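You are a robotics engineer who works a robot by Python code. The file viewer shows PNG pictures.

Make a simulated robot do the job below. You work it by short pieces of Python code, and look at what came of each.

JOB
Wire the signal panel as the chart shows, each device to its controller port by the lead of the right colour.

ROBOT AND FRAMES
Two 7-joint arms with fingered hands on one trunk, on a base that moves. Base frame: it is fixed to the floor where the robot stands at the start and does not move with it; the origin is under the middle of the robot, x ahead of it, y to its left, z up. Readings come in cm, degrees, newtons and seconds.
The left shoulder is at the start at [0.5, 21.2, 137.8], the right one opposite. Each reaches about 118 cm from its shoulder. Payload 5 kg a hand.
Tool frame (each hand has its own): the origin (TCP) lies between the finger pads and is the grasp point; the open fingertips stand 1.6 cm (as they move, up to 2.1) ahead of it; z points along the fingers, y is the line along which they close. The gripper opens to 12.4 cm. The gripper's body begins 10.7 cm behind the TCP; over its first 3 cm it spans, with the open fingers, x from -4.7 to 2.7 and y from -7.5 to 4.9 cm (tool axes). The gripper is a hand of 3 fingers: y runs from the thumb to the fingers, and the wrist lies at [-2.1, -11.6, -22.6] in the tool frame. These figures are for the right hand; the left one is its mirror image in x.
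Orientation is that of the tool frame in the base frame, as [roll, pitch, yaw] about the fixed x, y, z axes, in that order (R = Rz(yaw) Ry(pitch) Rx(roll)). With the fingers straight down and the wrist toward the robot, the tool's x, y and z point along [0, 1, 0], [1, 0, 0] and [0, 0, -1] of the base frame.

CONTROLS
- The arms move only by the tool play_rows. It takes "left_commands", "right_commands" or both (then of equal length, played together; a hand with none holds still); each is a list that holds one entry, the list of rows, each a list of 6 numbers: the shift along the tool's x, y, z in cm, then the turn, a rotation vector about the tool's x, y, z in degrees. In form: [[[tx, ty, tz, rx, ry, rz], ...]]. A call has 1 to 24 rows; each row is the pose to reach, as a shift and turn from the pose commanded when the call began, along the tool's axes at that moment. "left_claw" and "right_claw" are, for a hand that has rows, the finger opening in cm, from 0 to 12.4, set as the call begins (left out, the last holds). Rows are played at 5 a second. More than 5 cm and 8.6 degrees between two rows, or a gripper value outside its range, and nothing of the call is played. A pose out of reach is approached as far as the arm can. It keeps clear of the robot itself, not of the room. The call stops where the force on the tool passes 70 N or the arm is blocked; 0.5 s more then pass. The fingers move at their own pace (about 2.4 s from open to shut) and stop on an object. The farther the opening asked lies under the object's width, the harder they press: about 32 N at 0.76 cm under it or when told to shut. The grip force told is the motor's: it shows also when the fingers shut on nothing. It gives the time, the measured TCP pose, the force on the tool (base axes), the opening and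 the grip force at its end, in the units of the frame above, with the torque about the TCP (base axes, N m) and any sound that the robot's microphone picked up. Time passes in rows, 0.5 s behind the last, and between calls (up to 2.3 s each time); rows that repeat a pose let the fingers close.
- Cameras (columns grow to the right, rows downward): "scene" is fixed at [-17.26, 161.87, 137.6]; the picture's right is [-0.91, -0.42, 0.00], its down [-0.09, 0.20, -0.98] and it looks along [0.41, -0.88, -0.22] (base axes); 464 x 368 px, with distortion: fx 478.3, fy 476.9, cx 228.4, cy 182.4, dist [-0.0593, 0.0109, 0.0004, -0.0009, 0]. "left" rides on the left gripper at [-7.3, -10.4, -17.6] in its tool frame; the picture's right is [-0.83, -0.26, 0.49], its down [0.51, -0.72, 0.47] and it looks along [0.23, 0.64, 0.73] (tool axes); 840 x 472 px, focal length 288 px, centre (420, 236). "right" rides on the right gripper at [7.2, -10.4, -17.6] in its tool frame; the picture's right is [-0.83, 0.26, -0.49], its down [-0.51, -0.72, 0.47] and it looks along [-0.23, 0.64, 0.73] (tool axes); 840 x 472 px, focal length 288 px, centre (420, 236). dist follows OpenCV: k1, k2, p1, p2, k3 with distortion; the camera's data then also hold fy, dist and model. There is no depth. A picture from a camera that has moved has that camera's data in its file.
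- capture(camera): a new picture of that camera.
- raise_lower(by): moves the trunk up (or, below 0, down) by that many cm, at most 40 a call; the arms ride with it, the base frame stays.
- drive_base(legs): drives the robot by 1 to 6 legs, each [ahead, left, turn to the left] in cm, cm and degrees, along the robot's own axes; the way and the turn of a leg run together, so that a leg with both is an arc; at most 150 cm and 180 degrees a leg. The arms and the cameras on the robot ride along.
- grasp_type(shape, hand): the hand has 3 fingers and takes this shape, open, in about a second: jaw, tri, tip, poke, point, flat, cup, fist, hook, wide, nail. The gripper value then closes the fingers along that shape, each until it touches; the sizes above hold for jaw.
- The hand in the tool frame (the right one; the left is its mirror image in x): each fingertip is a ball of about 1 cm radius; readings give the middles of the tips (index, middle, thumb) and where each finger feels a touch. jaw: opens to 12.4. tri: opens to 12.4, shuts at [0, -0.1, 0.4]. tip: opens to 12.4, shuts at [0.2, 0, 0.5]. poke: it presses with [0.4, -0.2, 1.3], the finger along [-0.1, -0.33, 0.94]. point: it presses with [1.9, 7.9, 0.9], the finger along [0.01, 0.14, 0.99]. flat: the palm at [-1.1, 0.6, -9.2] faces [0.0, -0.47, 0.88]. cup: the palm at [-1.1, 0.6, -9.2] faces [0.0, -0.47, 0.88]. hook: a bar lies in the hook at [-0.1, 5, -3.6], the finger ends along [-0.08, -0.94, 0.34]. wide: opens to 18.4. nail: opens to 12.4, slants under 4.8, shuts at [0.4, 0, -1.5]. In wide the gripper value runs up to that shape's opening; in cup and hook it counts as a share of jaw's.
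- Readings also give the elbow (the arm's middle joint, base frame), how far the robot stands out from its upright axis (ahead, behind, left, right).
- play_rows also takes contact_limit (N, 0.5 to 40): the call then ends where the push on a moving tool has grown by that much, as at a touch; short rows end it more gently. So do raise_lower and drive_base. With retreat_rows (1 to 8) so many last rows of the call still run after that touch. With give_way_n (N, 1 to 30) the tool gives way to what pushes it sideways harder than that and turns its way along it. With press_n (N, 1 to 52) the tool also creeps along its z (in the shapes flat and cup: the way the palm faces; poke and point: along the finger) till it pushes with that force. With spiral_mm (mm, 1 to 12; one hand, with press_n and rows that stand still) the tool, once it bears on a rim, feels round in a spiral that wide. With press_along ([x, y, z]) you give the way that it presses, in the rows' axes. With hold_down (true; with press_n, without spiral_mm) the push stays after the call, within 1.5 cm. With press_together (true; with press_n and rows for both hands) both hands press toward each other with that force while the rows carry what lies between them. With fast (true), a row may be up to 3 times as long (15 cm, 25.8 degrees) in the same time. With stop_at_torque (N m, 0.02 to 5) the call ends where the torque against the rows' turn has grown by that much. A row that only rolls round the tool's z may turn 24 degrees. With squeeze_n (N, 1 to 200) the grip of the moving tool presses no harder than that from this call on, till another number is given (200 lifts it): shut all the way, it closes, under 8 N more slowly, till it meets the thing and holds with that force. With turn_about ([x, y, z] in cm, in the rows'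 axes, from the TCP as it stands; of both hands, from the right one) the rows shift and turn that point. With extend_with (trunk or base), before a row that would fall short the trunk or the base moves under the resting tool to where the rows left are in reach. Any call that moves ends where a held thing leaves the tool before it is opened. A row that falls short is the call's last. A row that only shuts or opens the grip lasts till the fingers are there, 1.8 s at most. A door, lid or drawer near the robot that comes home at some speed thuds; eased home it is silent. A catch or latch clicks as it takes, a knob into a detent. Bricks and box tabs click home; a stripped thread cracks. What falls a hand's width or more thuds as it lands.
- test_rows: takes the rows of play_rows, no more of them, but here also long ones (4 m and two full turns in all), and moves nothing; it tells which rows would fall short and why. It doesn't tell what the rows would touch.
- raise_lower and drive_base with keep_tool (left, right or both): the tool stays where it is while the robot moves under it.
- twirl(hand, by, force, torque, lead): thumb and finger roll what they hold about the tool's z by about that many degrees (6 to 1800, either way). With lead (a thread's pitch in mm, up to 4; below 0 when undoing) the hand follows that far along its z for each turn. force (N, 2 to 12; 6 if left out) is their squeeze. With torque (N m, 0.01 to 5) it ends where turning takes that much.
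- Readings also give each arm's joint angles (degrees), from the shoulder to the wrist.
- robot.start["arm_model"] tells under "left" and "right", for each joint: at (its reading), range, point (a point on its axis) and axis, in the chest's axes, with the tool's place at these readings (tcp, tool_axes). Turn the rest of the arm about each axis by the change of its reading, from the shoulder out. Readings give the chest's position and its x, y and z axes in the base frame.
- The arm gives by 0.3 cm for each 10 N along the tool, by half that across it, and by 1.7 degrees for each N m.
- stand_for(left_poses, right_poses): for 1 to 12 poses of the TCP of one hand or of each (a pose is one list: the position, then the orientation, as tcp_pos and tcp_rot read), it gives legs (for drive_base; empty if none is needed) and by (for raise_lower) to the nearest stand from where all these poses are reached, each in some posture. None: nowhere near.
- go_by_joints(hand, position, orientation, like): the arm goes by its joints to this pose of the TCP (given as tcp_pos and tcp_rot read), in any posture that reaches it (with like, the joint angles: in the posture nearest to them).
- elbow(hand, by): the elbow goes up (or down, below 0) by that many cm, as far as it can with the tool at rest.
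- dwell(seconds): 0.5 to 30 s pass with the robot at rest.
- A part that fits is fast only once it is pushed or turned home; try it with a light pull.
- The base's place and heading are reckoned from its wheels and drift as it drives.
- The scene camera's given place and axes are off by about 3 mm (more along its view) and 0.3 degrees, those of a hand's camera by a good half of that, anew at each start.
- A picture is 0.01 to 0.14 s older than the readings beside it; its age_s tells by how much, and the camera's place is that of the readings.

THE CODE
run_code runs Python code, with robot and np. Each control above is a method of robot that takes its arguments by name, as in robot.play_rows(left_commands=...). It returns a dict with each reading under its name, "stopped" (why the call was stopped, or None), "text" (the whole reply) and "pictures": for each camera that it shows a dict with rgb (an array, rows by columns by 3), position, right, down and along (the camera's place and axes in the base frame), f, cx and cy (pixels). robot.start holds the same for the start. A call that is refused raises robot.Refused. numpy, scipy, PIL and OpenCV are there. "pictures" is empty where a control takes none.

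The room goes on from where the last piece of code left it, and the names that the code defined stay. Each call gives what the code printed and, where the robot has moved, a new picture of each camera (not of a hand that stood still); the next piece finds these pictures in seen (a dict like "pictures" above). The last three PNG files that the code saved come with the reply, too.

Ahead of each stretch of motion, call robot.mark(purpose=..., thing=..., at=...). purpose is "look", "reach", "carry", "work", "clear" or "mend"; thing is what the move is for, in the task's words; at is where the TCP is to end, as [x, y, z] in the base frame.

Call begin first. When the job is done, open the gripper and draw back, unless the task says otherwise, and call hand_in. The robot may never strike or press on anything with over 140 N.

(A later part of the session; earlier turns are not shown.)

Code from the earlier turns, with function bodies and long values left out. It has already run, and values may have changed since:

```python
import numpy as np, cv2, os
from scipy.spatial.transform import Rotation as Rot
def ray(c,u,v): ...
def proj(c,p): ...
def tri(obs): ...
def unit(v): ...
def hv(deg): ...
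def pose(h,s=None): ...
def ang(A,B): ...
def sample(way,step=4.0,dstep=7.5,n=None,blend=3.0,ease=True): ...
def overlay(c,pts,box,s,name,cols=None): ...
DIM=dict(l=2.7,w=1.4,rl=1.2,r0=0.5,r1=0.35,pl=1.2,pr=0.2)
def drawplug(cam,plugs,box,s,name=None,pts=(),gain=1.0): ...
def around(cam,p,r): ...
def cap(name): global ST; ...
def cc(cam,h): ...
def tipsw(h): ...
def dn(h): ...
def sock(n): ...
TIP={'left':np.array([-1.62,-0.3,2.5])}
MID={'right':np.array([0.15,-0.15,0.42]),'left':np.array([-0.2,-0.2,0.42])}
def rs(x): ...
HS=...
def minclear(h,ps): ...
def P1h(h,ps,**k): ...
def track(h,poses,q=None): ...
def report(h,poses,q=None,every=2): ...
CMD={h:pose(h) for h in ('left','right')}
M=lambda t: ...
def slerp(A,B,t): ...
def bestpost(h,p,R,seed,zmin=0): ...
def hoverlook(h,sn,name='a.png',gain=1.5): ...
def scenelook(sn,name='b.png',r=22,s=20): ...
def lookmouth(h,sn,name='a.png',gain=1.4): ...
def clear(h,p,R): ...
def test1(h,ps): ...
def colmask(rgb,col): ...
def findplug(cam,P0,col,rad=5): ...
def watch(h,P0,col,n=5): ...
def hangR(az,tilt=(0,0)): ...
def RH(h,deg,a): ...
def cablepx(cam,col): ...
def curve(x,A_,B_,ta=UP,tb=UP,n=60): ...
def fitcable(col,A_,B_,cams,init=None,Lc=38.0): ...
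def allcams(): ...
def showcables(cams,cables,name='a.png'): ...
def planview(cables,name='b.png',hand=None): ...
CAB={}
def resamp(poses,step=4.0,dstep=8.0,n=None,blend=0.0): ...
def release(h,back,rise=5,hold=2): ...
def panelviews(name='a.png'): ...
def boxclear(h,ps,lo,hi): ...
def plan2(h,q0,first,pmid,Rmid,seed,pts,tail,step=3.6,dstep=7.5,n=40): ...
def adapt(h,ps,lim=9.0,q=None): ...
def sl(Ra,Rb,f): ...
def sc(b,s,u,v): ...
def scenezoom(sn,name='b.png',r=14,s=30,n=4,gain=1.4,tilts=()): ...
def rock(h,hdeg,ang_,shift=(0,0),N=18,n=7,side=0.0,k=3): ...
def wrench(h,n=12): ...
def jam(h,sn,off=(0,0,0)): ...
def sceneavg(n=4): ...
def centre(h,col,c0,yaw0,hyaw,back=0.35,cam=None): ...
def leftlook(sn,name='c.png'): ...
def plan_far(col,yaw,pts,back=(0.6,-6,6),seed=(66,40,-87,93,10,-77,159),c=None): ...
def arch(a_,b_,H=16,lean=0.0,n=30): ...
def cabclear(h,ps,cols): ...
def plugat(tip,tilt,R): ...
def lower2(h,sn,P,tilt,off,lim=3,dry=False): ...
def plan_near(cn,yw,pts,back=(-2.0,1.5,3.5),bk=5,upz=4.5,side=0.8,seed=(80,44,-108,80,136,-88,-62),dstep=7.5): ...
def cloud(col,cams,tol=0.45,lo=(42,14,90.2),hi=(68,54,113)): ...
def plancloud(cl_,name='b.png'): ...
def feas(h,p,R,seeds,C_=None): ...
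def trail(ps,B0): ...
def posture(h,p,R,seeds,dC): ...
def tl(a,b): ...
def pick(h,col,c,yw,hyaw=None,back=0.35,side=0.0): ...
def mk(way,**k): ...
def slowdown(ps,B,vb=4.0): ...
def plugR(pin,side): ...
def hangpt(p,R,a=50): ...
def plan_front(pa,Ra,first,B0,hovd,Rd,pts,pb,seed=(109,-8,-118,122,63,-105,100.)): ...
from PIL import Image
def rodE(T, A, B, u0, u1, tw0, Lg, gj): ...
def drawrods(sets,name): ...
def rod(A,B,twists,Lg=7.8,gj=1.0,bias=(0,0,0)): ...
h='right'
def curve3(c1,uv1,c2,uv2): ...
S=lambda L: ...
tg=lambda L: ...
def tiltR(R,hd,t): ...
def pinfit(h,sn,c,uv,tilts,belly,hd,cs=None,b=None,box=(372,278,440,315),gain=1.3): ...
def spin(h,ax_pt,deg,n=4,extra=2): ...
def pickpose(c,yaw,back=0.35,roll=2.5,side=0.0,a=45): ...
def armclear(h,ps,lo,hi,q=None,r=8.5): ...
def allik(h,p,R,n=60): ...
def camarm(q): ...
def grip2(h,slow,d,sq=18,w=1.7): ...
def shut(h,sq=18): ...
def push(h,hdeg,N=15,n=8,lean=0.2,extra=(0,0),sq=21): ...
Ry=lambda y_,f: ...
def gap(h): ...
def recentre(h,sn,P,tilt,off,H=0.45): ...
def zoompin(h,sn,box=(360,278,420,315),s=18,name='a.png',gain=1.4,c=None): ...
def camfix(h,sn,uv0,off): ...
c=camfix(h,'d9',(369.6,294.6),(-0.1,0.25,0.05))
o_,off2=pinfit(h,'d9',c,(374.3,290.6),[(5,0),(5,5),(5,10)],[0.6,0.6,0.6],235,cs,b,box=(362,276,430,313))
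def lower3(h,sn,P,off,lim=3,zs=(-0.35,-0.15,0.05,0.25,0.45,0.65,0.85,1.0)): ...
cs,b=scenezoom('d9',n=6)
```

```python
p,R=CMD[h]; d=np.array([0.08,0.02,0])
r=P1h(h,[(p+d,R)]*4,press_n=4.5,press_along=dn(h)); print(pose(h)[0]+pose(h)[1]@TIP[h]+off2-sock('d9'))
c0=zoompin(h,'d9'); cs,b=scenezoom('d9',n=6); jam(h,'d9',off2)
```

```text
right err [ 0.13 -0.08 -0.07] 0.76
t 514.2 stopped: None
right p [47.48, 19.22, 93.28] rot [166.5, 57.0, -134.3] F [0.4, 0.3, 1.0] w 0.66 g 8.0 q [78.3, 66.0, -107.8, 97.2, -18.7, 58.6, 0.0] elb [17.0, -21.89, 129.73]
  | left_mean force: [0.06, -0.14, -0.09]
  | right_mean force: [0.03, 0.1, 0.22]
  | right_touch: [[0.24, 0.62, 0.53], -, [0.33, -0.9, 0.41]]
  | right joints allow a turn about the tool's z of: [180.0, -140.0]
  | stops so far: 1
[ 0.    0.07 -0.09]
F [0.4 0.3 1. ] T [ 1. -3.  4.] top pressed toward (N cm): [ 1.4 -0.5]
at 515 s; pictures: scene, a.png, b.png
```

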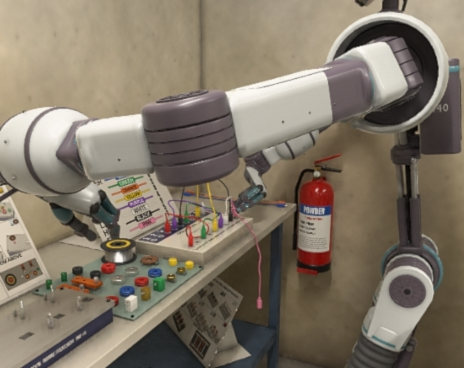

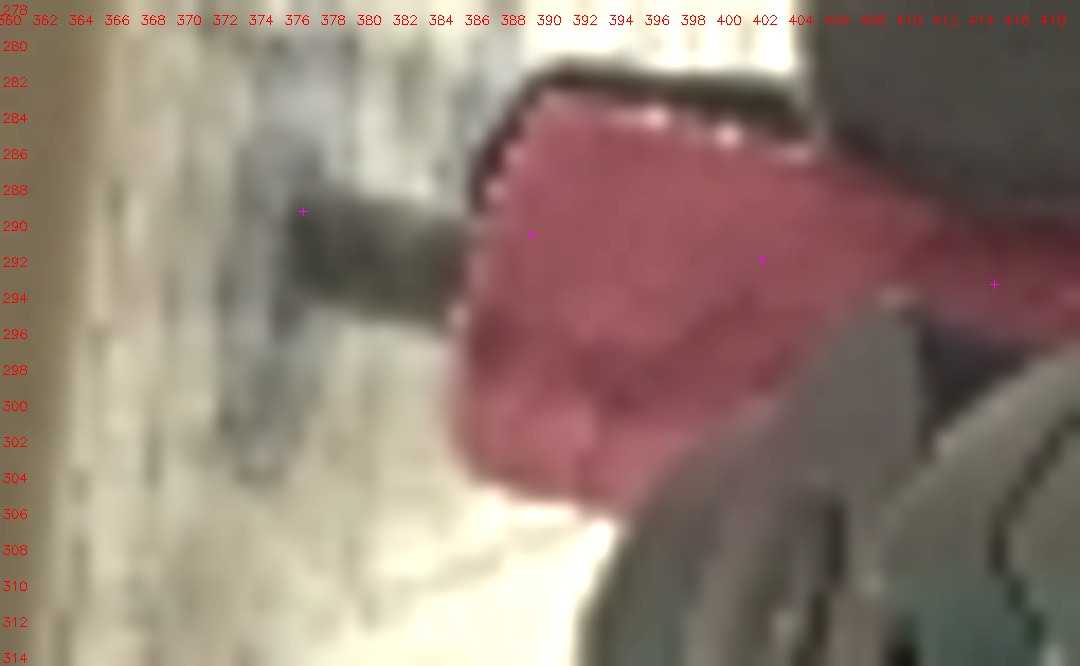

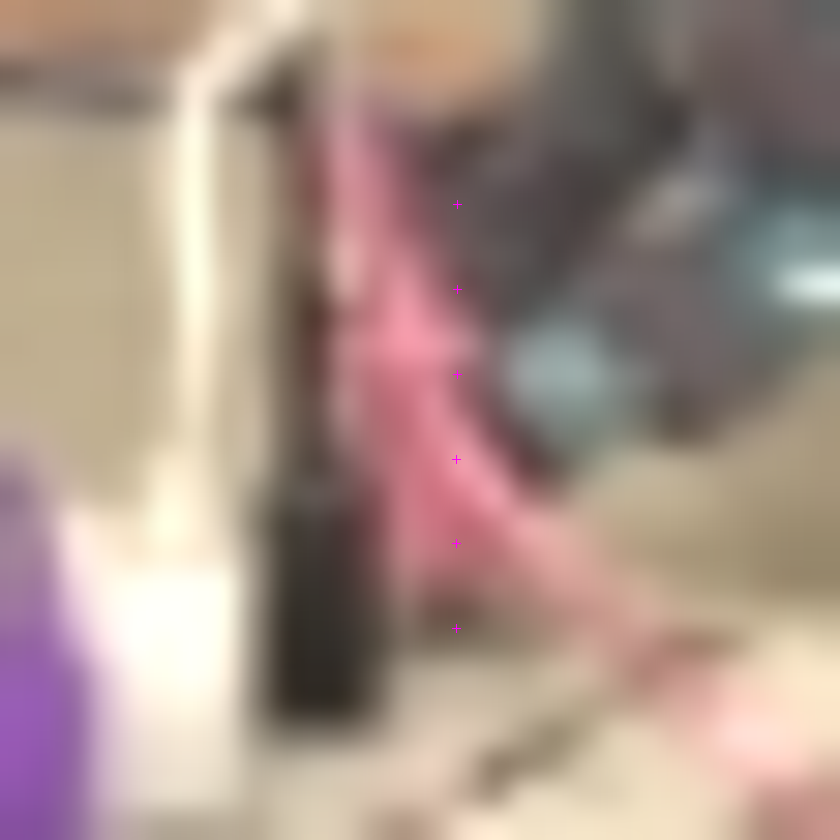

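```python
c=camfix(h,'d9',(375.3,291.3),(-0.1,0.25,0.05)); R=pose(h)[1]; off2=c['position']-c0['position']
t=np.array(tipsw(h)); print('mid',(t[0]+t[2])/2+off2-sock('d9'),off2)
ims=[];ims2=[]
for tl in [(5,-3),(5,2),(5,7)]:
    ax=unit(np.array([np.tan(np.radians(tl[0])),np.tan(np.radians(tl[1])),1.])); Pt=sock('d9')-0.2*ax
    mods=[plugat(Pt,tl,R)]; ims.append(drawplug(c,mods,(362,276,430,313),12,None,gain=1.3)); ims2.append(drawplug(cs,mods,(b[0]+7,b[1],b[2]-7,b[3]-4),28,None))
Image.fromarray(np.vstack(ims)).save('a.png'); Image.fromarray(np.hstack(ims2)).save('b.png')
```

```text
mid [-0.13 -0.34  2.81] [-0.16  0.23  0.01]
at 515 s; pictures: a.png, b.png
```

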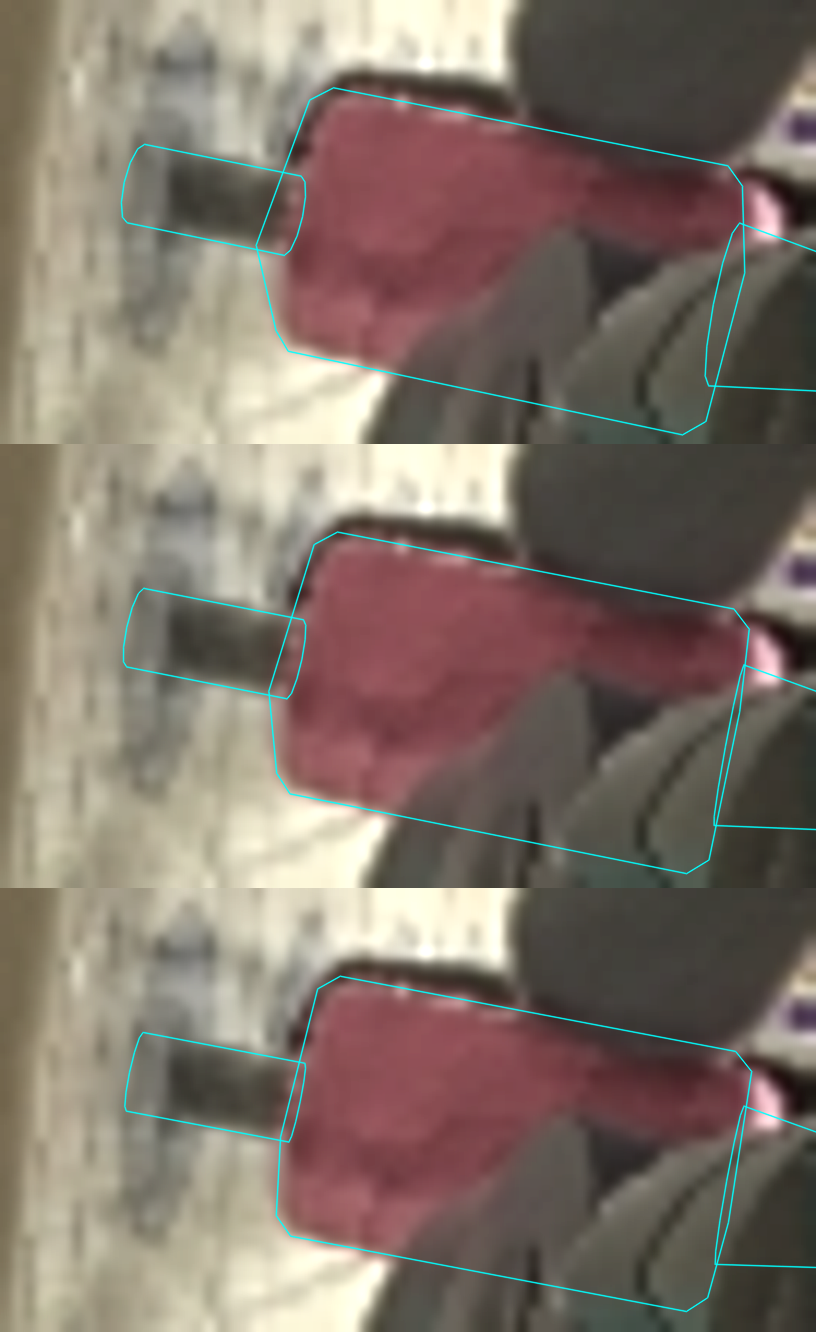

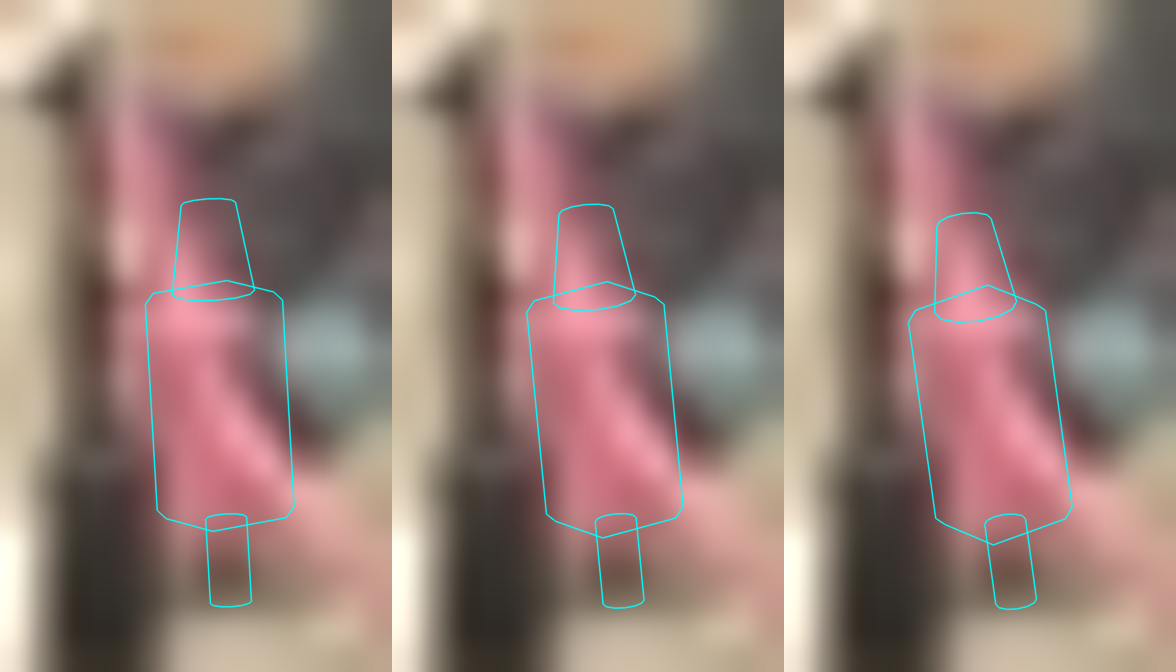

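```python
r=push(h,235,N=17,lean=0.0,n=10,extra=(-0.16,-0.17)); print(r['text'][-400:])
print(pose(h)[0]+pose(h)[1]@TIP[h]+off2-sock('d9'))
c0=zoompin(h,'d9'); cs,b=scenezoom('d9',n=4); jam(h,'d9',off2)
```

```text
right err [-0.24  0.1  -0.55] 0.32
t 517.0 stopped: None
right p [47.08, 19.15, 92.73] rot [166.4, 57.3, -134.3] F [-1.3, -1.8, 16.0] w 0.7 g 20.7 q [77.3, 65.8, -107.6, 96.6, -18.4, 58.9, -1.1] elb [17.02, -21.69, 129.6]
  | left_mean force: [-0.08, -0.02, -0.04]
  | right_mean force: [-1.13, -0.93, 13.71]
  | right_touch: [[0.15, 0.7, 0.45], -, [0.01, -0.58, 0.4]]
  | right joints allow a turn about the tool's z of: [190.0, -140.0]
  | stops so far: 1
no snap [[0.24, 1.37, 0.47], [-1.33, -0.41, -7.11], [-0.12, -1.36, 0.25]]
7.6, 96.6, -18.4, 58.9, -1.1]
right_elbow: [17.02, -21.69, 129.6]
right joints allow a turn about the tool's z of: [190.0, -140.0]
trunk travel left (down, up): [-56.5, -0.2]
robot x, y, heading: [-4.02, 41.54, -0.4]
stands out: [67.6, 26.0, 75.3, 71.8]
chest position: [-5.77, 41.86, 138.27]
chest axes: [[0.9942, -0.0054, -0.1077], [0.0055, 1.0, -0.0002], [0.1077, -0.0004, 0.9942]]
stops so far: 1
[-0.55 -0.02 -0.67]
F [-1.3 -1.8 16. ] T [10. -3.  0.] top pressed toward (N cm): [-4.5  5.8]
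at 517 s; pictures: scene, right, a.png, b.png
```

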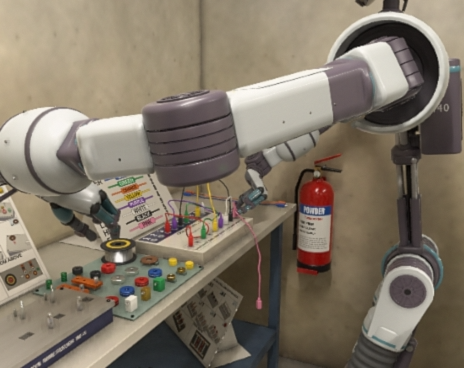

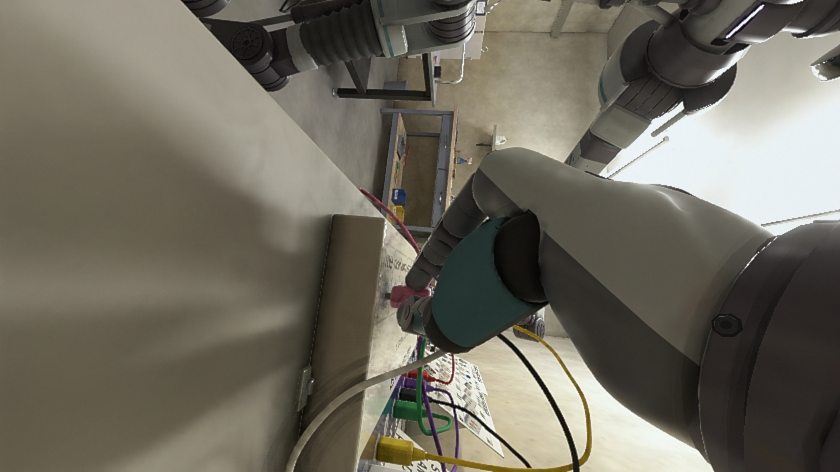

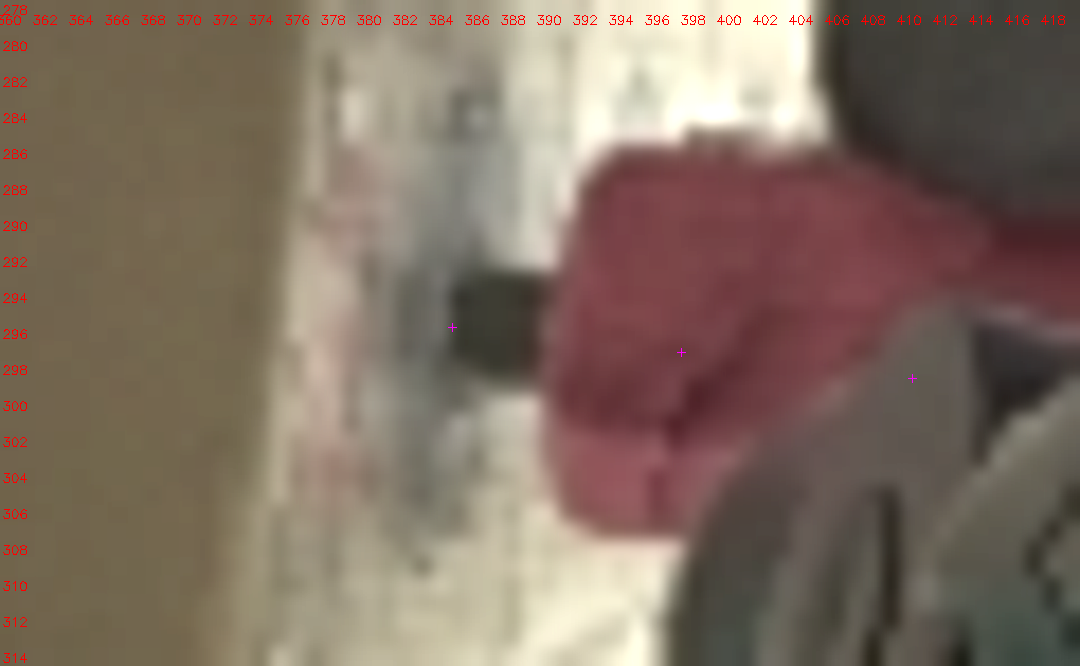

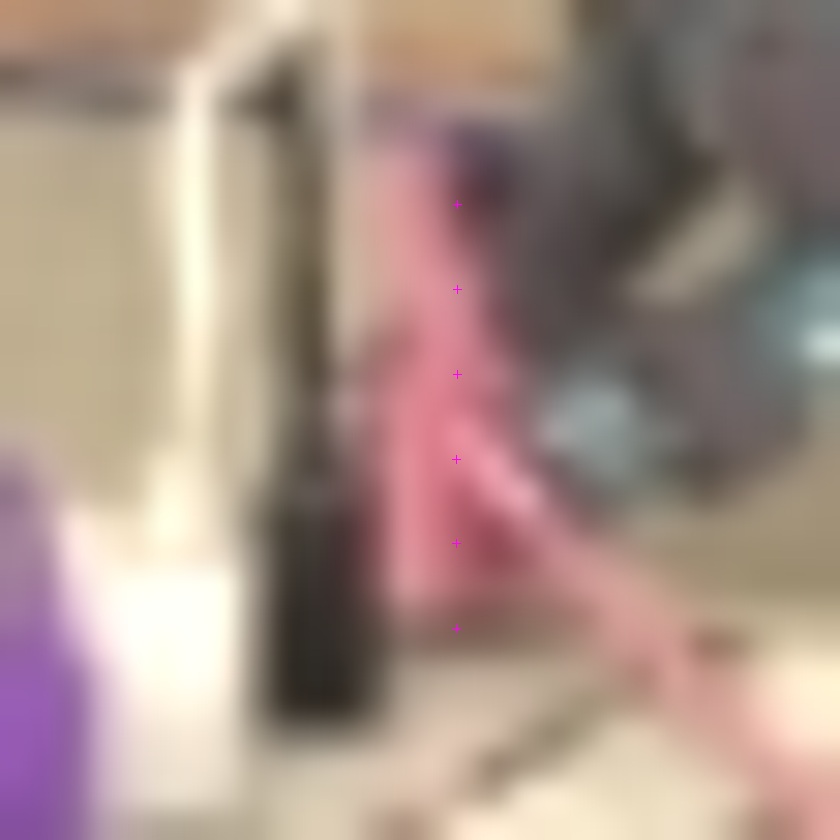

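```python
r=rock(h,235,0,shift=(0.27,-0.16),side=-3.5,N=17); print([l for l in r['text'].split('\n') if 'sound' in l or 'snap' in l])
print(pose(h)[0]+pose(h)[1]@TIP[h]+off2-sock('d9'))
c0=zoompin(h,'d9'); cs,b=scenezoom('d9',n=4); jam(h,'d9',off2)
```

```text
right err [ 0.13 -0.09 -0.53] 0.22
t 518.8 stopped: None
right p [47.49, 18.89, 92.2] rot [159.9, 56.4, -139.8] F [-4.0, -1.6, 15.5] w 0.69 g 21.1 q [76.1, 64.6, -107.1, 93.9, -15.8, 62.0, -0.9] elb [17.7, -21.2, 129.01]
  | left_mean force: [0.23, -0.06, 0.11]
  | right_mean force: [-3.77, -1.1, 14.38]
  | right_touch: [[0.18, 0.81, 0.46], -, [0.08, -0.57, 0.41]]
  | right joints allow a turn about the tool's z of: [180.0, -150.0]
  | heard: snap
  | stops so far: 1
SNAP [[0.26, 1.43, 0.59], [-1.33, -0.41, -7.11], [0.04, -1.31, 0.31]]
['heard: snap']
[-0.32 -0.16 -1.19]
F [-4.  -1.6 15.5] T [10.  1.  4.] top pressed toward (N cm): [4.  0.7]
at 519 s; pictures: scene, right, a.png, b.png
```

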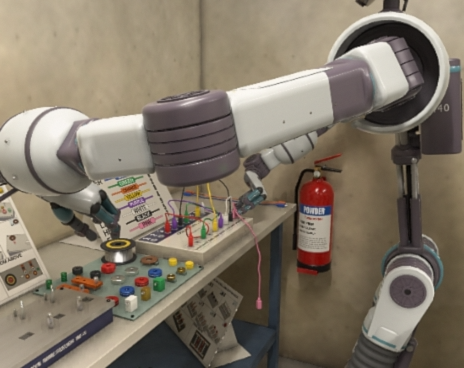

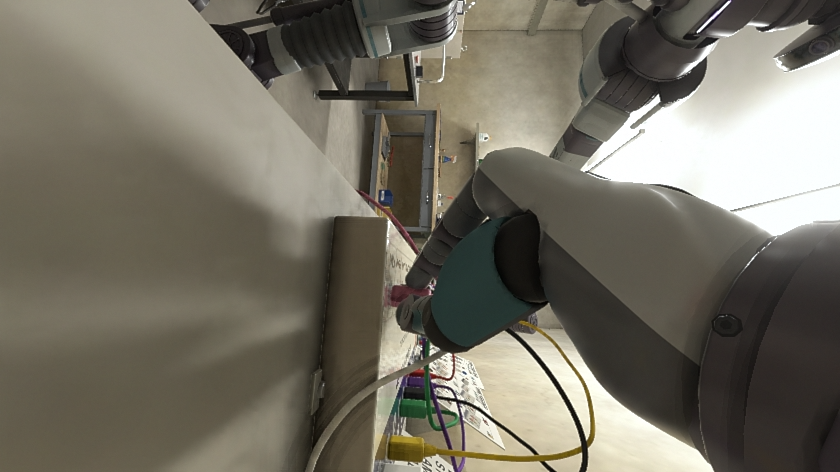

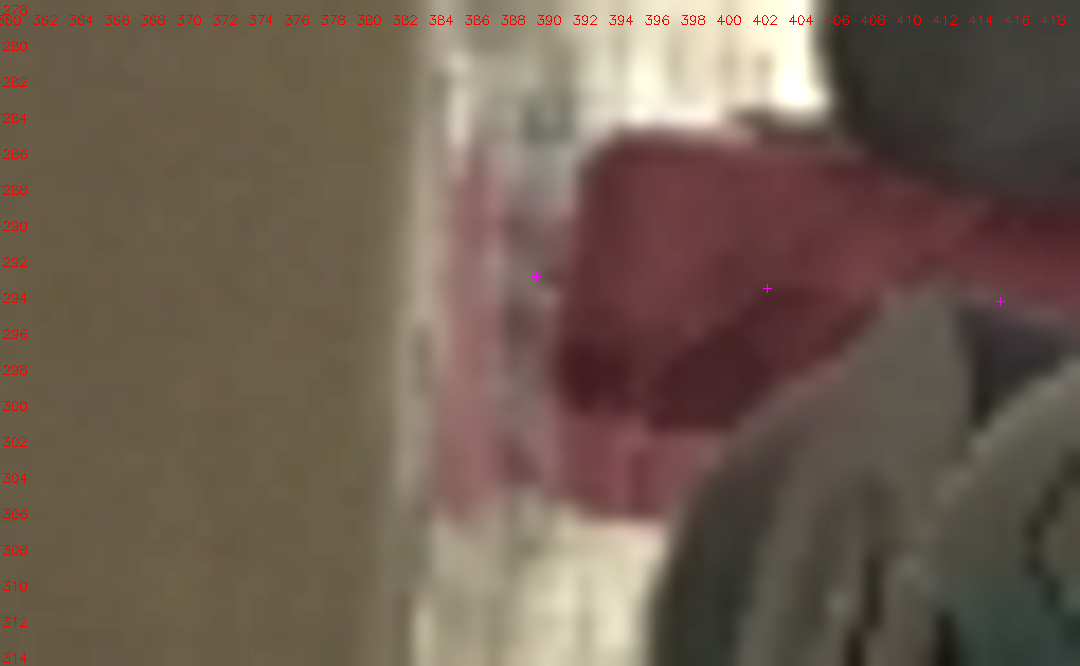

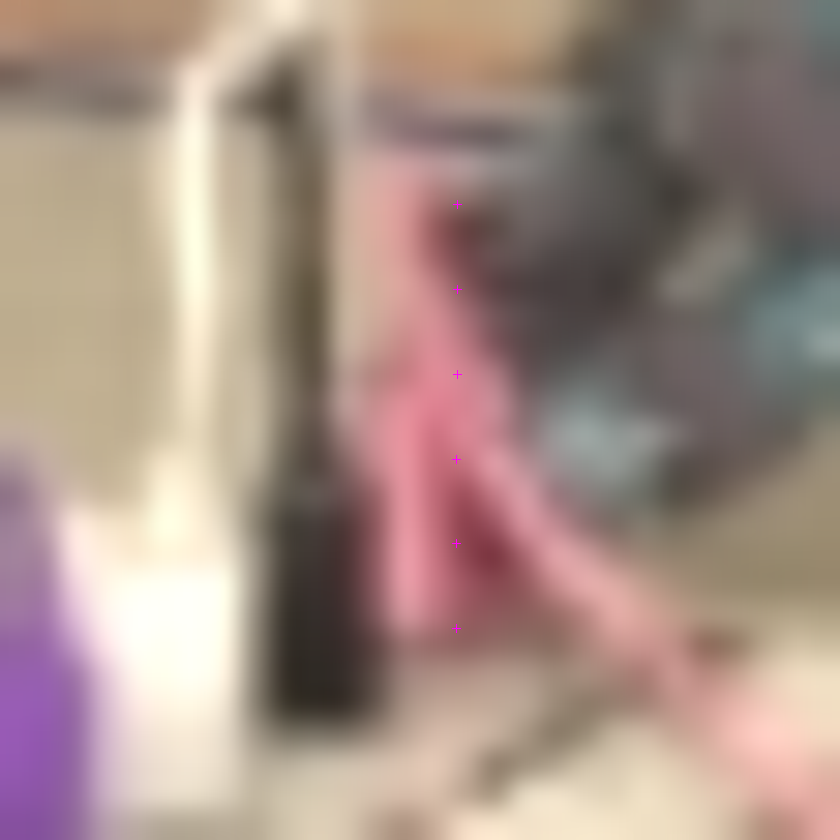

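```python
cr=cc(cap('right')[0],'right'); cs=cc(cap('scene')[0],'scene')
Image.fromarray(overlay(cs,[sock('d9')],(200,160,300,320),6,None)).save('a.png')
Image.fromarray(overlay(cr,[sock('d9')],(330,160,470,310),6,None)).save('b.png')
Image.fromarray(np.asarray(cap('left')[0]['rgb'])).save('c.png')
```

```text
at 519 s; pictures: a.png, b.png, c.png
```

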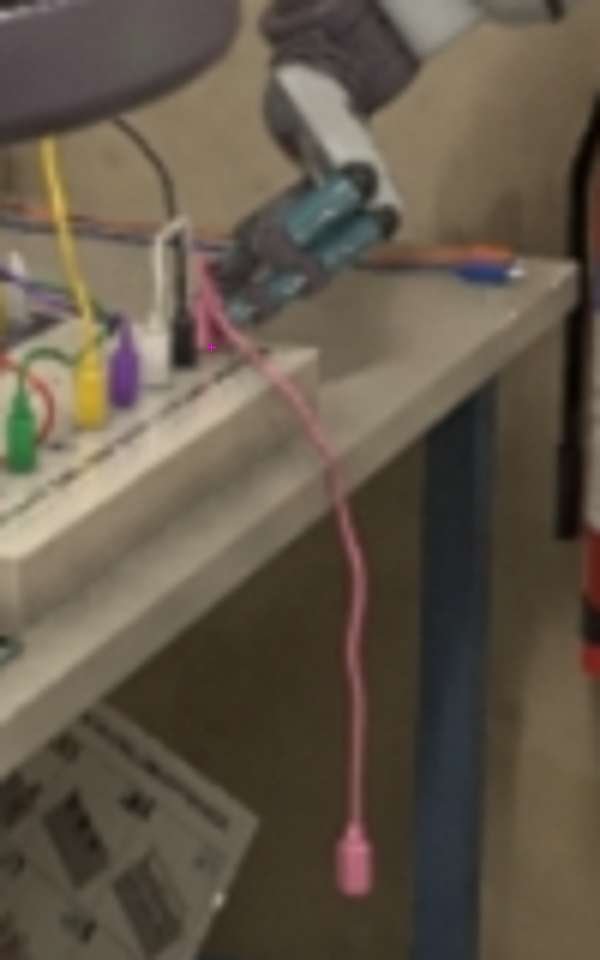

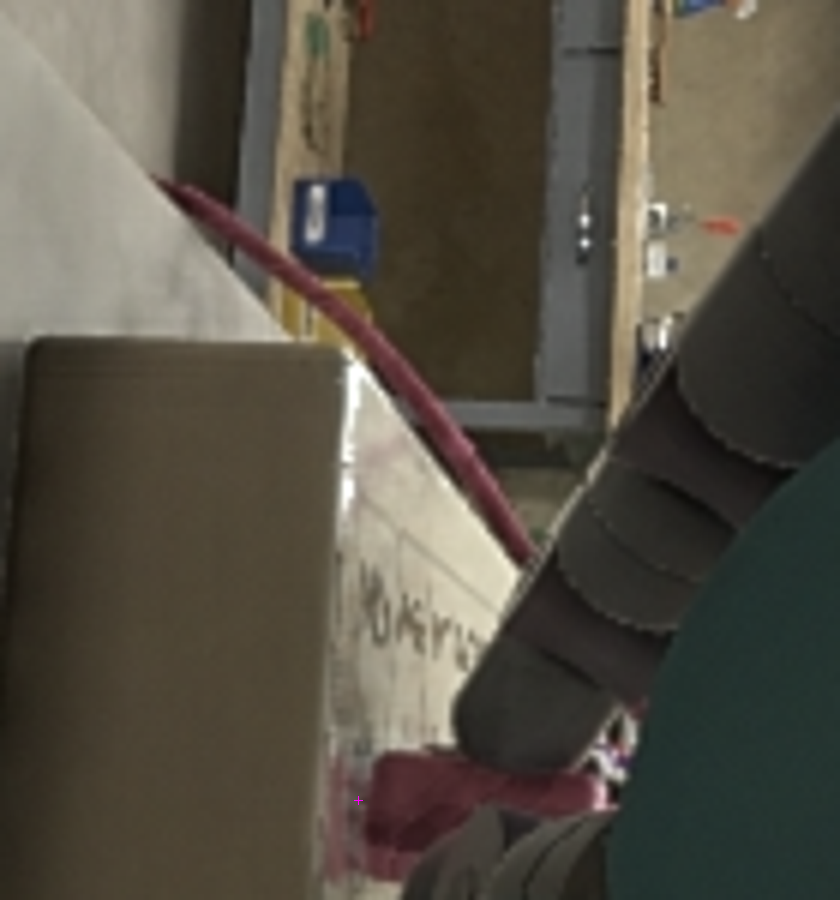

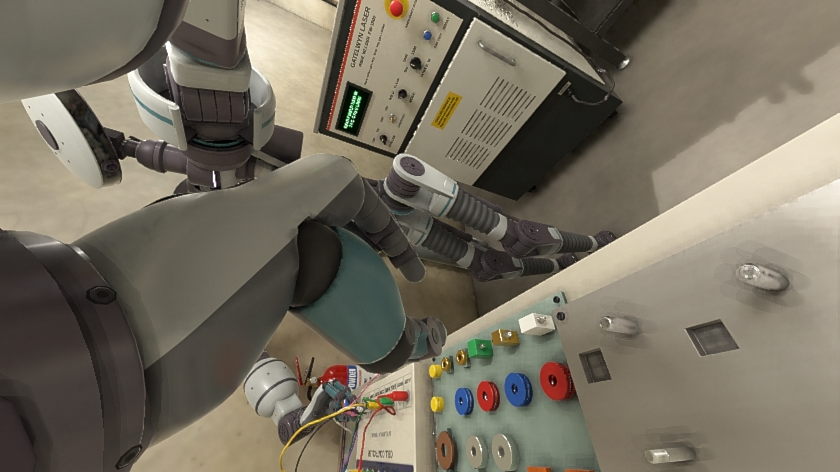

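```python
E_,e=tri([(cr,355.3,189.2),(cs,255.5,237)]); print(E_,e)
o,d=ray(cr,355.3,189.2); print('on edge',o+d*(38.55-o[0])/d[0])
o,d=ray(cs,258.7,304.2)
for y in (20,22,24,26,28): print(o+d*(y-o[1])/d[1])
print(CAB.keys(),MID,TIP,DIM)
```

```text
[38.33 23.68 85.51] [0.09, 0.09]
on edge [38.55 22.7  85.79]
[38.36 20.   59.62]
[37.58 22.   60.72]
[36.79 24.   61.82]
[36.01 26.   62.91]
[35.23 28.   64.01]
dict_keys(['purple', 'green', 'yellow', 'black']) {'right': array([ 0.15, -0.15,  0.42]), 'left': array([-0.2 , -0.2 ,  0.42])} {'left': array([-1.62, -0.3 ,  2.5 ]), 'right': array([ 2.59, -0.26,  2.28])} {'l': 2.8, 'w': 1.3, 'rl': 1.1, 'r0': 0.5, 'r1': 0.33, 'pl': 1.05, 'pr': 0.25}
at 519 s; pictures: none, as the robot has not moved
```

```python
PP=np.array([36.9,23.6,61.6])
def airpose(P,hd,a=45,back=0.0,up_=0.0,belly=0.1):
    R=RH(h,hd,a); return np.array(P)+[0,0,0.25+up_]+(back+belly)*hv(hd)-R@MID[h],R
p,R=pose(h)
for hd in (180,195,210):
    pg,Rg=airpose(PP,hd,45,5,1.5)
    way=[(p+[0,0,0]+2.0*hv(235)+[0,0,2.5],R),(np.array([37,11,97.]),sl(R,Rg,0.35)),(np.array([29,16,88.]),sl(R,Rg,0.8)),(np.array([28.5,20,74.]),Rg),(pg,Rg)]
    ps=sample([(p,R)]+way,step=4,dstep=7.5,blend=3); print('hd',hd,len(ps)); tr=report(h,ps,every=3)
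    print(test1(h,ps[:24]),minclear(h,[airpose(PP,hd)]),min(armclear(h,ps,(38.85,-20,82),(93,150,86.2))))
```

```text
hd 180 15
0 ok [47. 18. 94.] [  77.   67. -107.   96.  -16.   63.    0.] dq 2 E [ 16. -22. 130.] W [ 49.  -5. 105.]
3 ok [38. 12. 96.] [  78.   87. -110.  115.  -19.   45.    7.] dq 7 E [  1. -27. 135.] W [ 33.  -9. 110.]
6 ok [31. 15. 90.] [  70.   90. -117.  129.    2.   13.  -16.] dq 18 E [ -2. -27. 135.] W [ 20.  -2. 106.]
9 ok [29. 18. 80.] [  48.   77. -109.  126.  109.   19. -124.] dq 10 E [  4. -25. 127.] W [15.  5. 97.]
12 ok [30. 22. 69.] [  43.   63. -110.  114.  114.   28. -126.] dq 5 E [ 10. -21. 118.] W [16. 10. 86.]
14 ok [32. 24. 64.] [  41.   57. -109.  106.  111.   29. -121.] dq 3 E [ 12. -18. 114.] W [17. 12. 81.]
{'chart': (23.8, 0, 0), 'wall': (38.8, 22, 0), 'panel': (1.8, 0, 0), 'table': (5.7, 0, 0)}
every row is in reach {'chart': (41.8, 11, 0), 'wall': (54.9, 0, 0), 'panel': (14.0, 21, 0), 'table': (10.2, 21, 0)} 13.3
hd 195 14
0 ok [47. 18. 94.] [  77.   67. -107.   96.  -16.   63.    0.] dq 2 E [ 16. -22. 130.] W [ 49.  -5. 105.]
3 ok [37. 12. 96.] [  79.   86. -110.  114.  -22.   49.    7.] dq 6 E [  2. -27. 135.] W [ 34. -10. 110.]
6 ok [30. 16. 88.] [  69.   87. -117.  127.  -13.   16.   -5.] dq 11 E [ -0. -27. 134.] W [ 21.  -2. 104.]
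9 ok [29. 19. 77.] [ 25.  75. -81. 121.  32.   4. -55.] dq 17 E [  1. -25. 124.] W [18.  4. 94.]
12 ok [31. 22. 66.] [ 22.  62. -80. 105.  31.   6. -57.] dq 6 E [  3. -20. 114.] W [20.  7. 83.]
13 ok [32. 22. 64.] [ 23.  60. -81. 102.  31.   7. -57.] dq 3 E [  4. -19. 112.] W [21.  7. 81.]
{'chart': (23.8, 0, 0), 'wall': (38.9, 22, 0), 'panel': (1.8, 0, 0), 'table': (5.8, 0, 0)}
every row is in reach {'chart': (41.6, 21, 0), 'wall': (54.3, 0, 0), 'panel': (12.5, 21, 0), 'table': (8.2, 22, 0)} 12.6
hd 210 14
0 ok [47. 18. 94.] [  77.   67. -107.   96.  -16.   63.    0.] dq 2 E [ 16. -22. 130.] W [ 49.  -5. 105.]
3 ok [37. 12. 96.] [  80.   84. -110.  112.  -24.   54.    6.] dq 6 E [  3. -27. 135.] W [ 36. -10. 110.]
6 ok [30. 16. 88.] [  72.   86. -116.  123.  -27.   28.    5.] dq 9 E [  1. -27. 134.] W [ 25.  -3. 104.]
9 ok [29. 19. 77.] [  55.   75. -110.  117.  -10.   14.  -16.] dq 7 E [  7. -25. 127.] W [22.  2. 94.]
12 ok [32. 21. 66.] [  42.   63. -101.  101.   -4.   16.  -24.] dq 6 E [ 10. -20. 117.] W [25.  4. 83.]
13 ok [32. 21. 64.] [  41.   61. -100.   97.   -3.   18.  -24.] dq 3 E [ 11. -19. 116.] W [26.  4. 81.]
{'chart': (23.8, 0, 0), 'wall': (38.8, 22, 0), 'panel': (1.8, 0, 0), 'table': (5.8, 0, 0)}
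every row is in reach {'chart': (38.9, 22, 0), 'wall': (53.7, 0, 0), 'panel': (10.8, 21, 0), 'table': (4.1, 22, 0)} 7.8
at 519 s; pictures: scene
```

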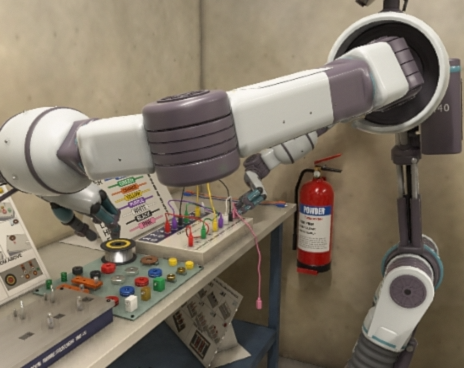

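```python
cs=sceneavg(10); b=around(cs,PP,10)
def hangplug(P,yaw,tilt=(0,0)):
    d=unit(np.array([np.tan(np.radians(tilt[0])),np.tan(np.radians(tilt[1])),1.])); y=hv(yaw); y=unit(y-d*(y@d))
    return np.array(P),np.column_stack([-d,y,np.cross(-d,y)])
ims=[overlay(cs,[],b,18,None)]+[drawplug(cs,[hangplug(PP,y)],b,18,None) for y in (21,66)]
Image.fromarray(np.clip(np.hstack(ims)*1.4,0,255).astype(np.uint8)).save('a.png')
u,v=proj(cs,PP); im=np.asarray(cs['rgb']).astype(int); print(u,v)
for vv in (303,305): print([tuple(im[vv,uu]) for uu in range(254,264)])
```

```text
258.859608180191 304.2163232703747
[(np.int64(65), np.int64(51), np.int64(37)), (np.int64(75), np.int64(52), np.int64(42)), (np.int64(112), np.int64(71), np.int64(70)), (np.int64(143), np.int64(83), np.int64(91)), (np.int64(174), np.int64(102), np.int64(115)), (np.int64(176), np.int64(101), np.int64(116)), (np.int64(167), np.int64(100), np.int64(112)), (np.int64(126), np.int64(78), np.int64(81)), (np.int64(80), np.int64(52), np.int64(45)), (np.int64(64), np.int64(49), np.int64(36))]
[(np.int64(67), np.int64(53), np.int64(39)), (np.int64(77), np.int64(53), np.int64(43)), (np.int64(110), np.int64(70), np.int64(68)), (np.int64(140), np.int64(81), np.int64(89)), (np.int64(170), np.int64(99), np.int64(112)), (np.int64(175), np.int64(101), np.int64(116)), (np.int64(167), np.int64(102), np.int64(113)), (np.int64(125), np.int64(77), np.int64(80)), (np.int64(80), np.int64(53), np.int64(46)), (np.int64(65), np.int64(51), np.int64(37))]
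at 519 s; pictures: a.png
```

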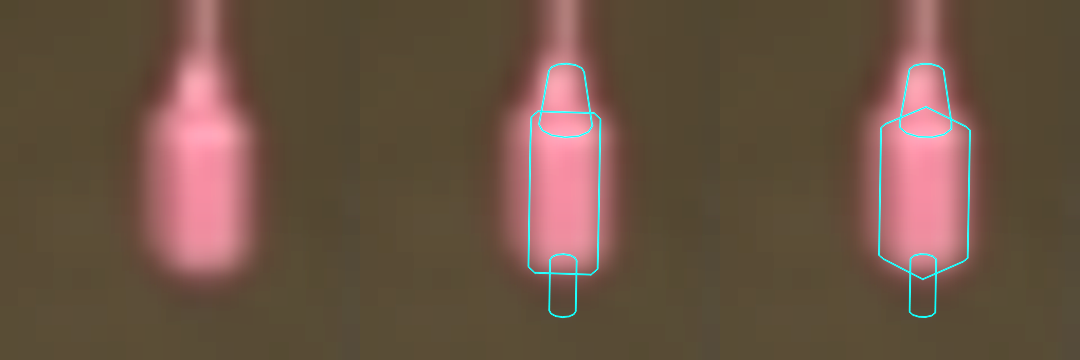

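```python
print(np.round(HS,1))
for hd in (210,220,228):
  for a in (45,38,32):
    pg,Rg=airpose(PP,hd,a); ps=sample([(p,R),(np.array([29,16,88.]),Rg),(pg,Rg)]); tr=track(h,ps)
    print(hd,a,minclear(h,[(pg,Rg)])['table'],armclear(h,ps,(38.85,-20,82),(93,150,86.2))[-1],np.round(tr[-1]['q']),np.round(tr[-1]['W']))
for k in CAB: print(k,np.round(CAB[k][::max(len(CAB[k])//10,1)],0).tolist())
cr=cc(cap('right')[0],'right')
Image.fromarray(overlay(cr,np.vstack(list(CAB.values())),(340,280,640,472),4,None)).save('a.png')
Image.fromarray(overlay(cs,np.vstack(list(CAB.values())),(140,160,270,260),9,None)).save('b.png')
```

```text
[[  0.   -2.4   0.4   1.2]
 [  0.   -3.4  -1.9   1.4]
 [  0.   -3.8  -3.5   1.2]
 [  0.   -4.1  -5.1   1.5]
 [  0.   -4.3  -8.5   2. ]
 [  0.   -4.5 -12.    2.3]
 [  0.2   2.3   0.5   1.2]
 [  0.3   3.4  -1.2   1.3]
 [  0.6   4.6  -3.8   1.3]
 [  0.8   4.5  -6.5   1.4]
 [  0.8   4.   -9.    1.8]
 [ -1.4   5.9  -3.3   1.3]
 [ -1.4   3.9  -3.4   1.1]
 [ -1.4   1.9  -3.5   1.2]
 [ -1.3  -0.4  -5.7   1. ]
 [ -1.6   4.8  -6.5   1.4]
 [ -1.8   4.   -9.    1.8]
 [  0.3   1.  -11.    2.4]
 [ -2.3   1.  -11.    2.4]
 [  0.3  -2.  -13.    2.4]
 [ -2.3  -2.  -13.    2.4]
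 [ -2.   -7.  -16.5   4.2]
 [ -2.1 -11.6 -22.6   5.5]
 [  7.4 -11.  -18.3   2.2]
 [  3.5  -9.  -17.5   1. ]]
210 45 (4.1, 22, 0) 3.8 [ 42.  56. -98.  92. -10.  18. -16.] [30.  6. 80.]
210 38 (6.3, 22, 0) 5.7 [ 40.  55. -99.  90.  10.  22. -40.] [28.  5. 78.]
210 32 (8.3, 22, 0) 7.1 [  40.   55. -101.   88.   21.   28.  -55.] [27.  5. 76.]
220 45 (1.1, 22, 0) 0.8 [  49.   54. -105.   89.  -17.   26.  -12.] [33.  5. 80.]
220 38 (3.3, 22, 0) 2.4 [  46.   54. -104.   87.   -4.   30.  -30.] [31.  4. 78.]
220 32 (5.3, 22, 0) 3.8 [  44.   53. -104.   84.    5.   34.  -42.] [30.  3. 76.]
228 45 (-1.3, 22, 0) -1.7 [  52.   52. -108.   86.  -21.   33.  -11.] [36.  5. 80.]
228 38 (1.0, 22, 0) -0.3 [  49.   52. -106.   84.  -11.   36.  -25.] [34.  3. 78.]
228 32 (3.0, 22, 0) 1.1 [  47.   52. -106.   81.   -4.   40.  -36.] [33.  2. 76.]
purple [[48.0, 31.0, 94.0], [48.0, 30.0, 97.0], [48.0, 27.0, 99.0], [51.0, 26.0, 100.0], [55.0, 27.0, 100.0], [58.0, 29.0, 100.0], [61.0, 30.0, 101.0], [62.0, 33.0, 101.0], [61.0, 36.0, 100.0], [60.0, 38.0, 97.0]]
green [[48.0, 43.0, 94.0], [47.0, 40.0, 95.0], [48.0, 36.0, 93.0], [48.0, 32.0, 93.0], [48.0, 29.0, 95.0], [49.0, 28.0, 99.0], [51.0, 26.0, 101.0], [55.0, 27.0, 101.0], [58.0, 28.0, 100.0], [60.0, 30.0, 97.0]]
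yellow [[48.0, 35.0, 94.0], [48.0, 35.0, 100.0], [49.0, 34.0, 104.0], [50.0, 33.0, 107.0], [52.0, 31.0, 109.0], [54.0, 29.0, 109.0], [56.0, 27.0, 108.0], [58.0, 26.0, 106.0], [59.0, 25.0, 103.0], [60.0, 24.0, 98.0]]
black [[48.0, 24.0, 94.0], [48.0, 24.0, 100.0], [49.0, 25.0, 104.0], [50.0, 26.0, 107.0], [52.0, 28.0, 109.0], [54.0, 30.0, 109.0], [56.0, 32.0, 108.0], [58.0, 33.0, 106.0], [59.0, 34.0, 103.0], [60.0, 35.0, 98.0]]
at 519 s; pictures: a.png, b.png
```

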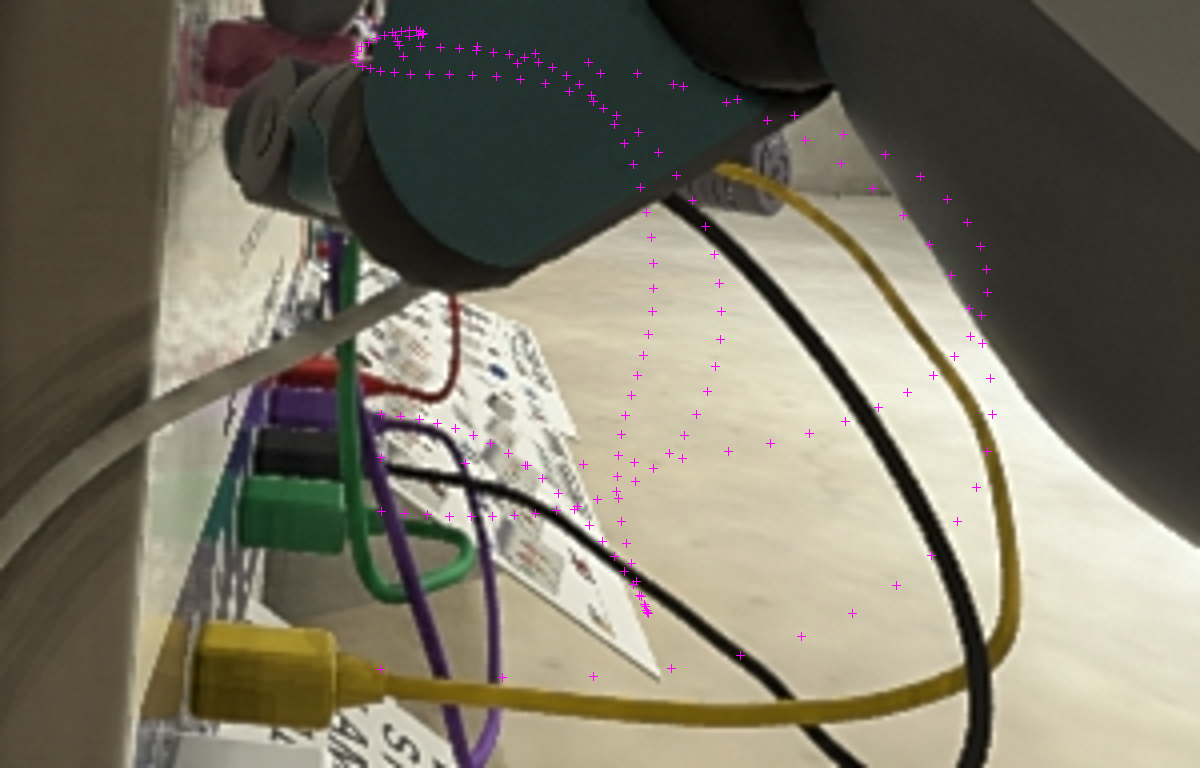

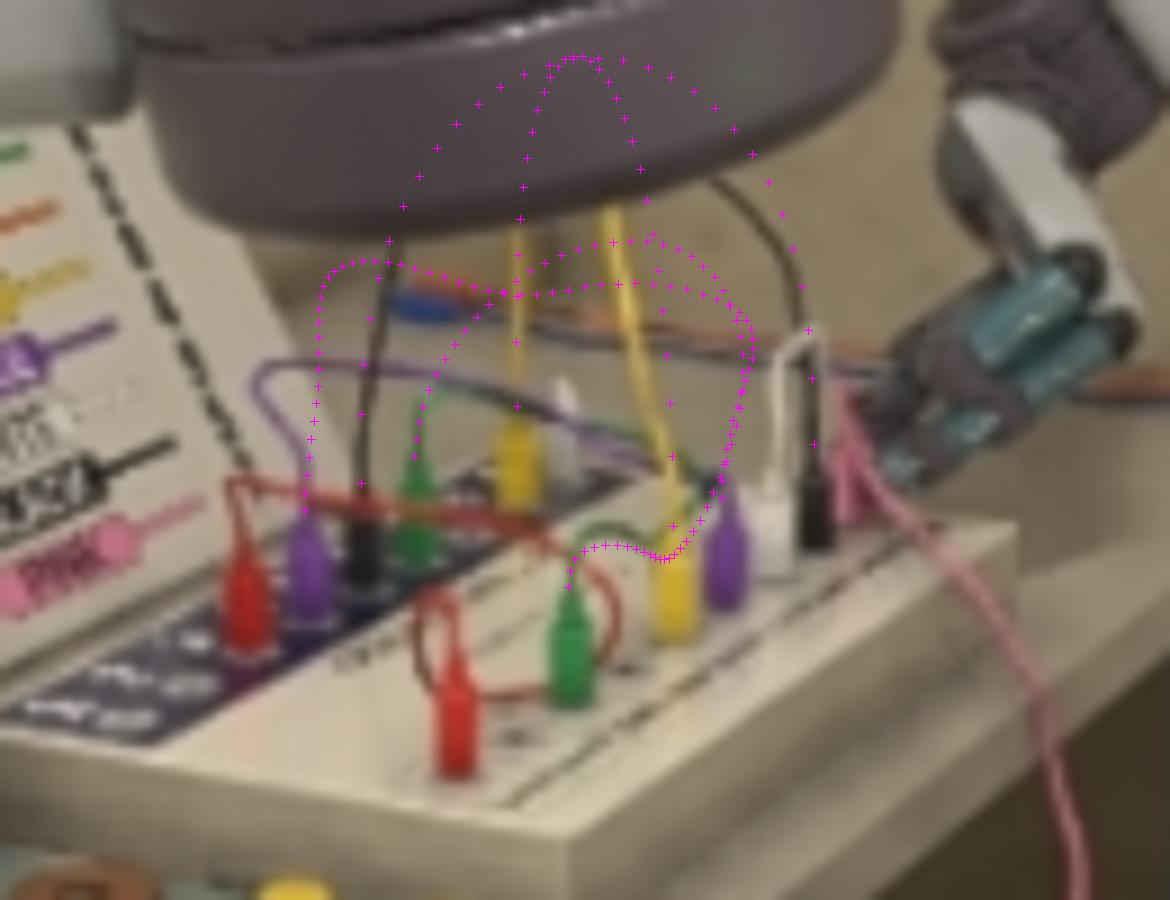

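```python
robot.mark(purpose='clear',thing='pink lead plug in FAN socket',at=[46.3,17.2,95.0])
hold,_=release(h,235,hold=3); p,R=pose(h)
pg,Rg=airpose(PP,218,40,3.8,0.8)
p1=p+2.2*hv(235)+[0,0,2.2]
ps=hold+sample([(p,R),(p1,R)],step=1.6,ease=False)
way=[(np.array([37.5,12.5,96.5]),sl(R,Rg,0.45)),(np.array([29,15.5,88.]),sl(R,Rg,0.9)),(np.array([29.5,18,73.]),Rg),(pg,Rg)]
ps2=sample([(p1,R)]+way,step=3.8,dstep=7.5,blend=3); allp=ps+ps2; print(len(allp))
tr=report(h,allp,every=3); print(test1(h,allp),min(armclear(h,allp,(38.85,-20,82),(93,150,86.2))),min(armclear(h,allp,(24,-41,60),(40,-25,107))))
r=P1h(h,ps,rc=2.3)
robot.mark(purpose='reach',thing='loose plug of the pink lead',at=[float(x) for x in airpose(PP,218,40)[0]])
r=P1h(h,ps2,rc=3.4)
cr=cc(cap(h)[0],h); Image.fromarray(overlay(cr,[PP],around(cr,PP,50),8,None)).save('a.png')
```

```text
19
0 ok [47. 19. 92.] [  76.   65. -107.   94.  -16.   62.   -1.] dq 0 E [ 18. -21. 129.] W [ 49.  -4. 103.]
3 ok [47. 18. 93.] [  77.   66. -107.   95.  -16.   63.   -0.] dq 2 E [ 17. -22. 130.] W [ 49.  -5. 105.]
6 ok [41. 15. 96.] [  79.   77. -109.  106.  -20.   57.    3.] dq 6 E [  9. -25. 133.] W [ 42.  -8. 108.]
9 ok [33. 14. 92.] [  75.   86. -113.  119.  -26.   40.    2.] dq 7 E [  2. -27. 134.] W [ 29.  -6. 106.]
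12 ok [29. 17. 82.] [  64.   79. -116.  117.  -17.   26.  -14.] dq 7 E [  5. -26. 130.] W [24. -3. 98.]
15 ok [30. 19. 71.] [  51.   68. -109.  105.   -5.   24.  -28.] dq 5 E [ 10. -23. 123.] W [25. -0. 87.]
18 ok [34. 21. 63.] [  46.   58. -106.   91.   -1.   27.  -32.] dq 3 E [ 13. -18. 116.] W [28.  2. 79.]
{'chart': (22.7, 0, 0), 'wall': (38.0, 22, 0), 'panel': (0.3, 0, 0), 'table': (4.2, 0, 0)}
every row is in reach 5.5 6.2
right err [-0.1  -0.01  0.26] 0.46
t 520.2 stopped: None
right p [46.13, 17.08, 94.66] rot [160.4, 56.1, -139.6] F [0.3, -0.4, -1.1] w 2.28 g 0.1 q [77.7, 68.5, -106.7, 97.1, -17.3, 62.8, 1.2] elb [15.45, -22.73, 130.51]
  | right joints allow a turn about the tool's z of: [180.0, -150.0]
  | stops so far: 1
right err [-0.57 -0.29  0.36] 0.46
t 524.3 stopped: None
right p [32.99, 20.89, 63.39] rot [-179.7, 49.6, -141.9] F [-0.9, 0.0, -0.4] w 3.49 g 0.1 q [45.3, 58.9, -104.5, 92.7, -3.2, 26.1, -30.3] elb [12.57, -18.61, 115.8]
  | right joints allow a turn about the tool's z of: [220.0, -40.0]
  | stops so far: 1
at 524 s; pictures: scene, right, a.png
```

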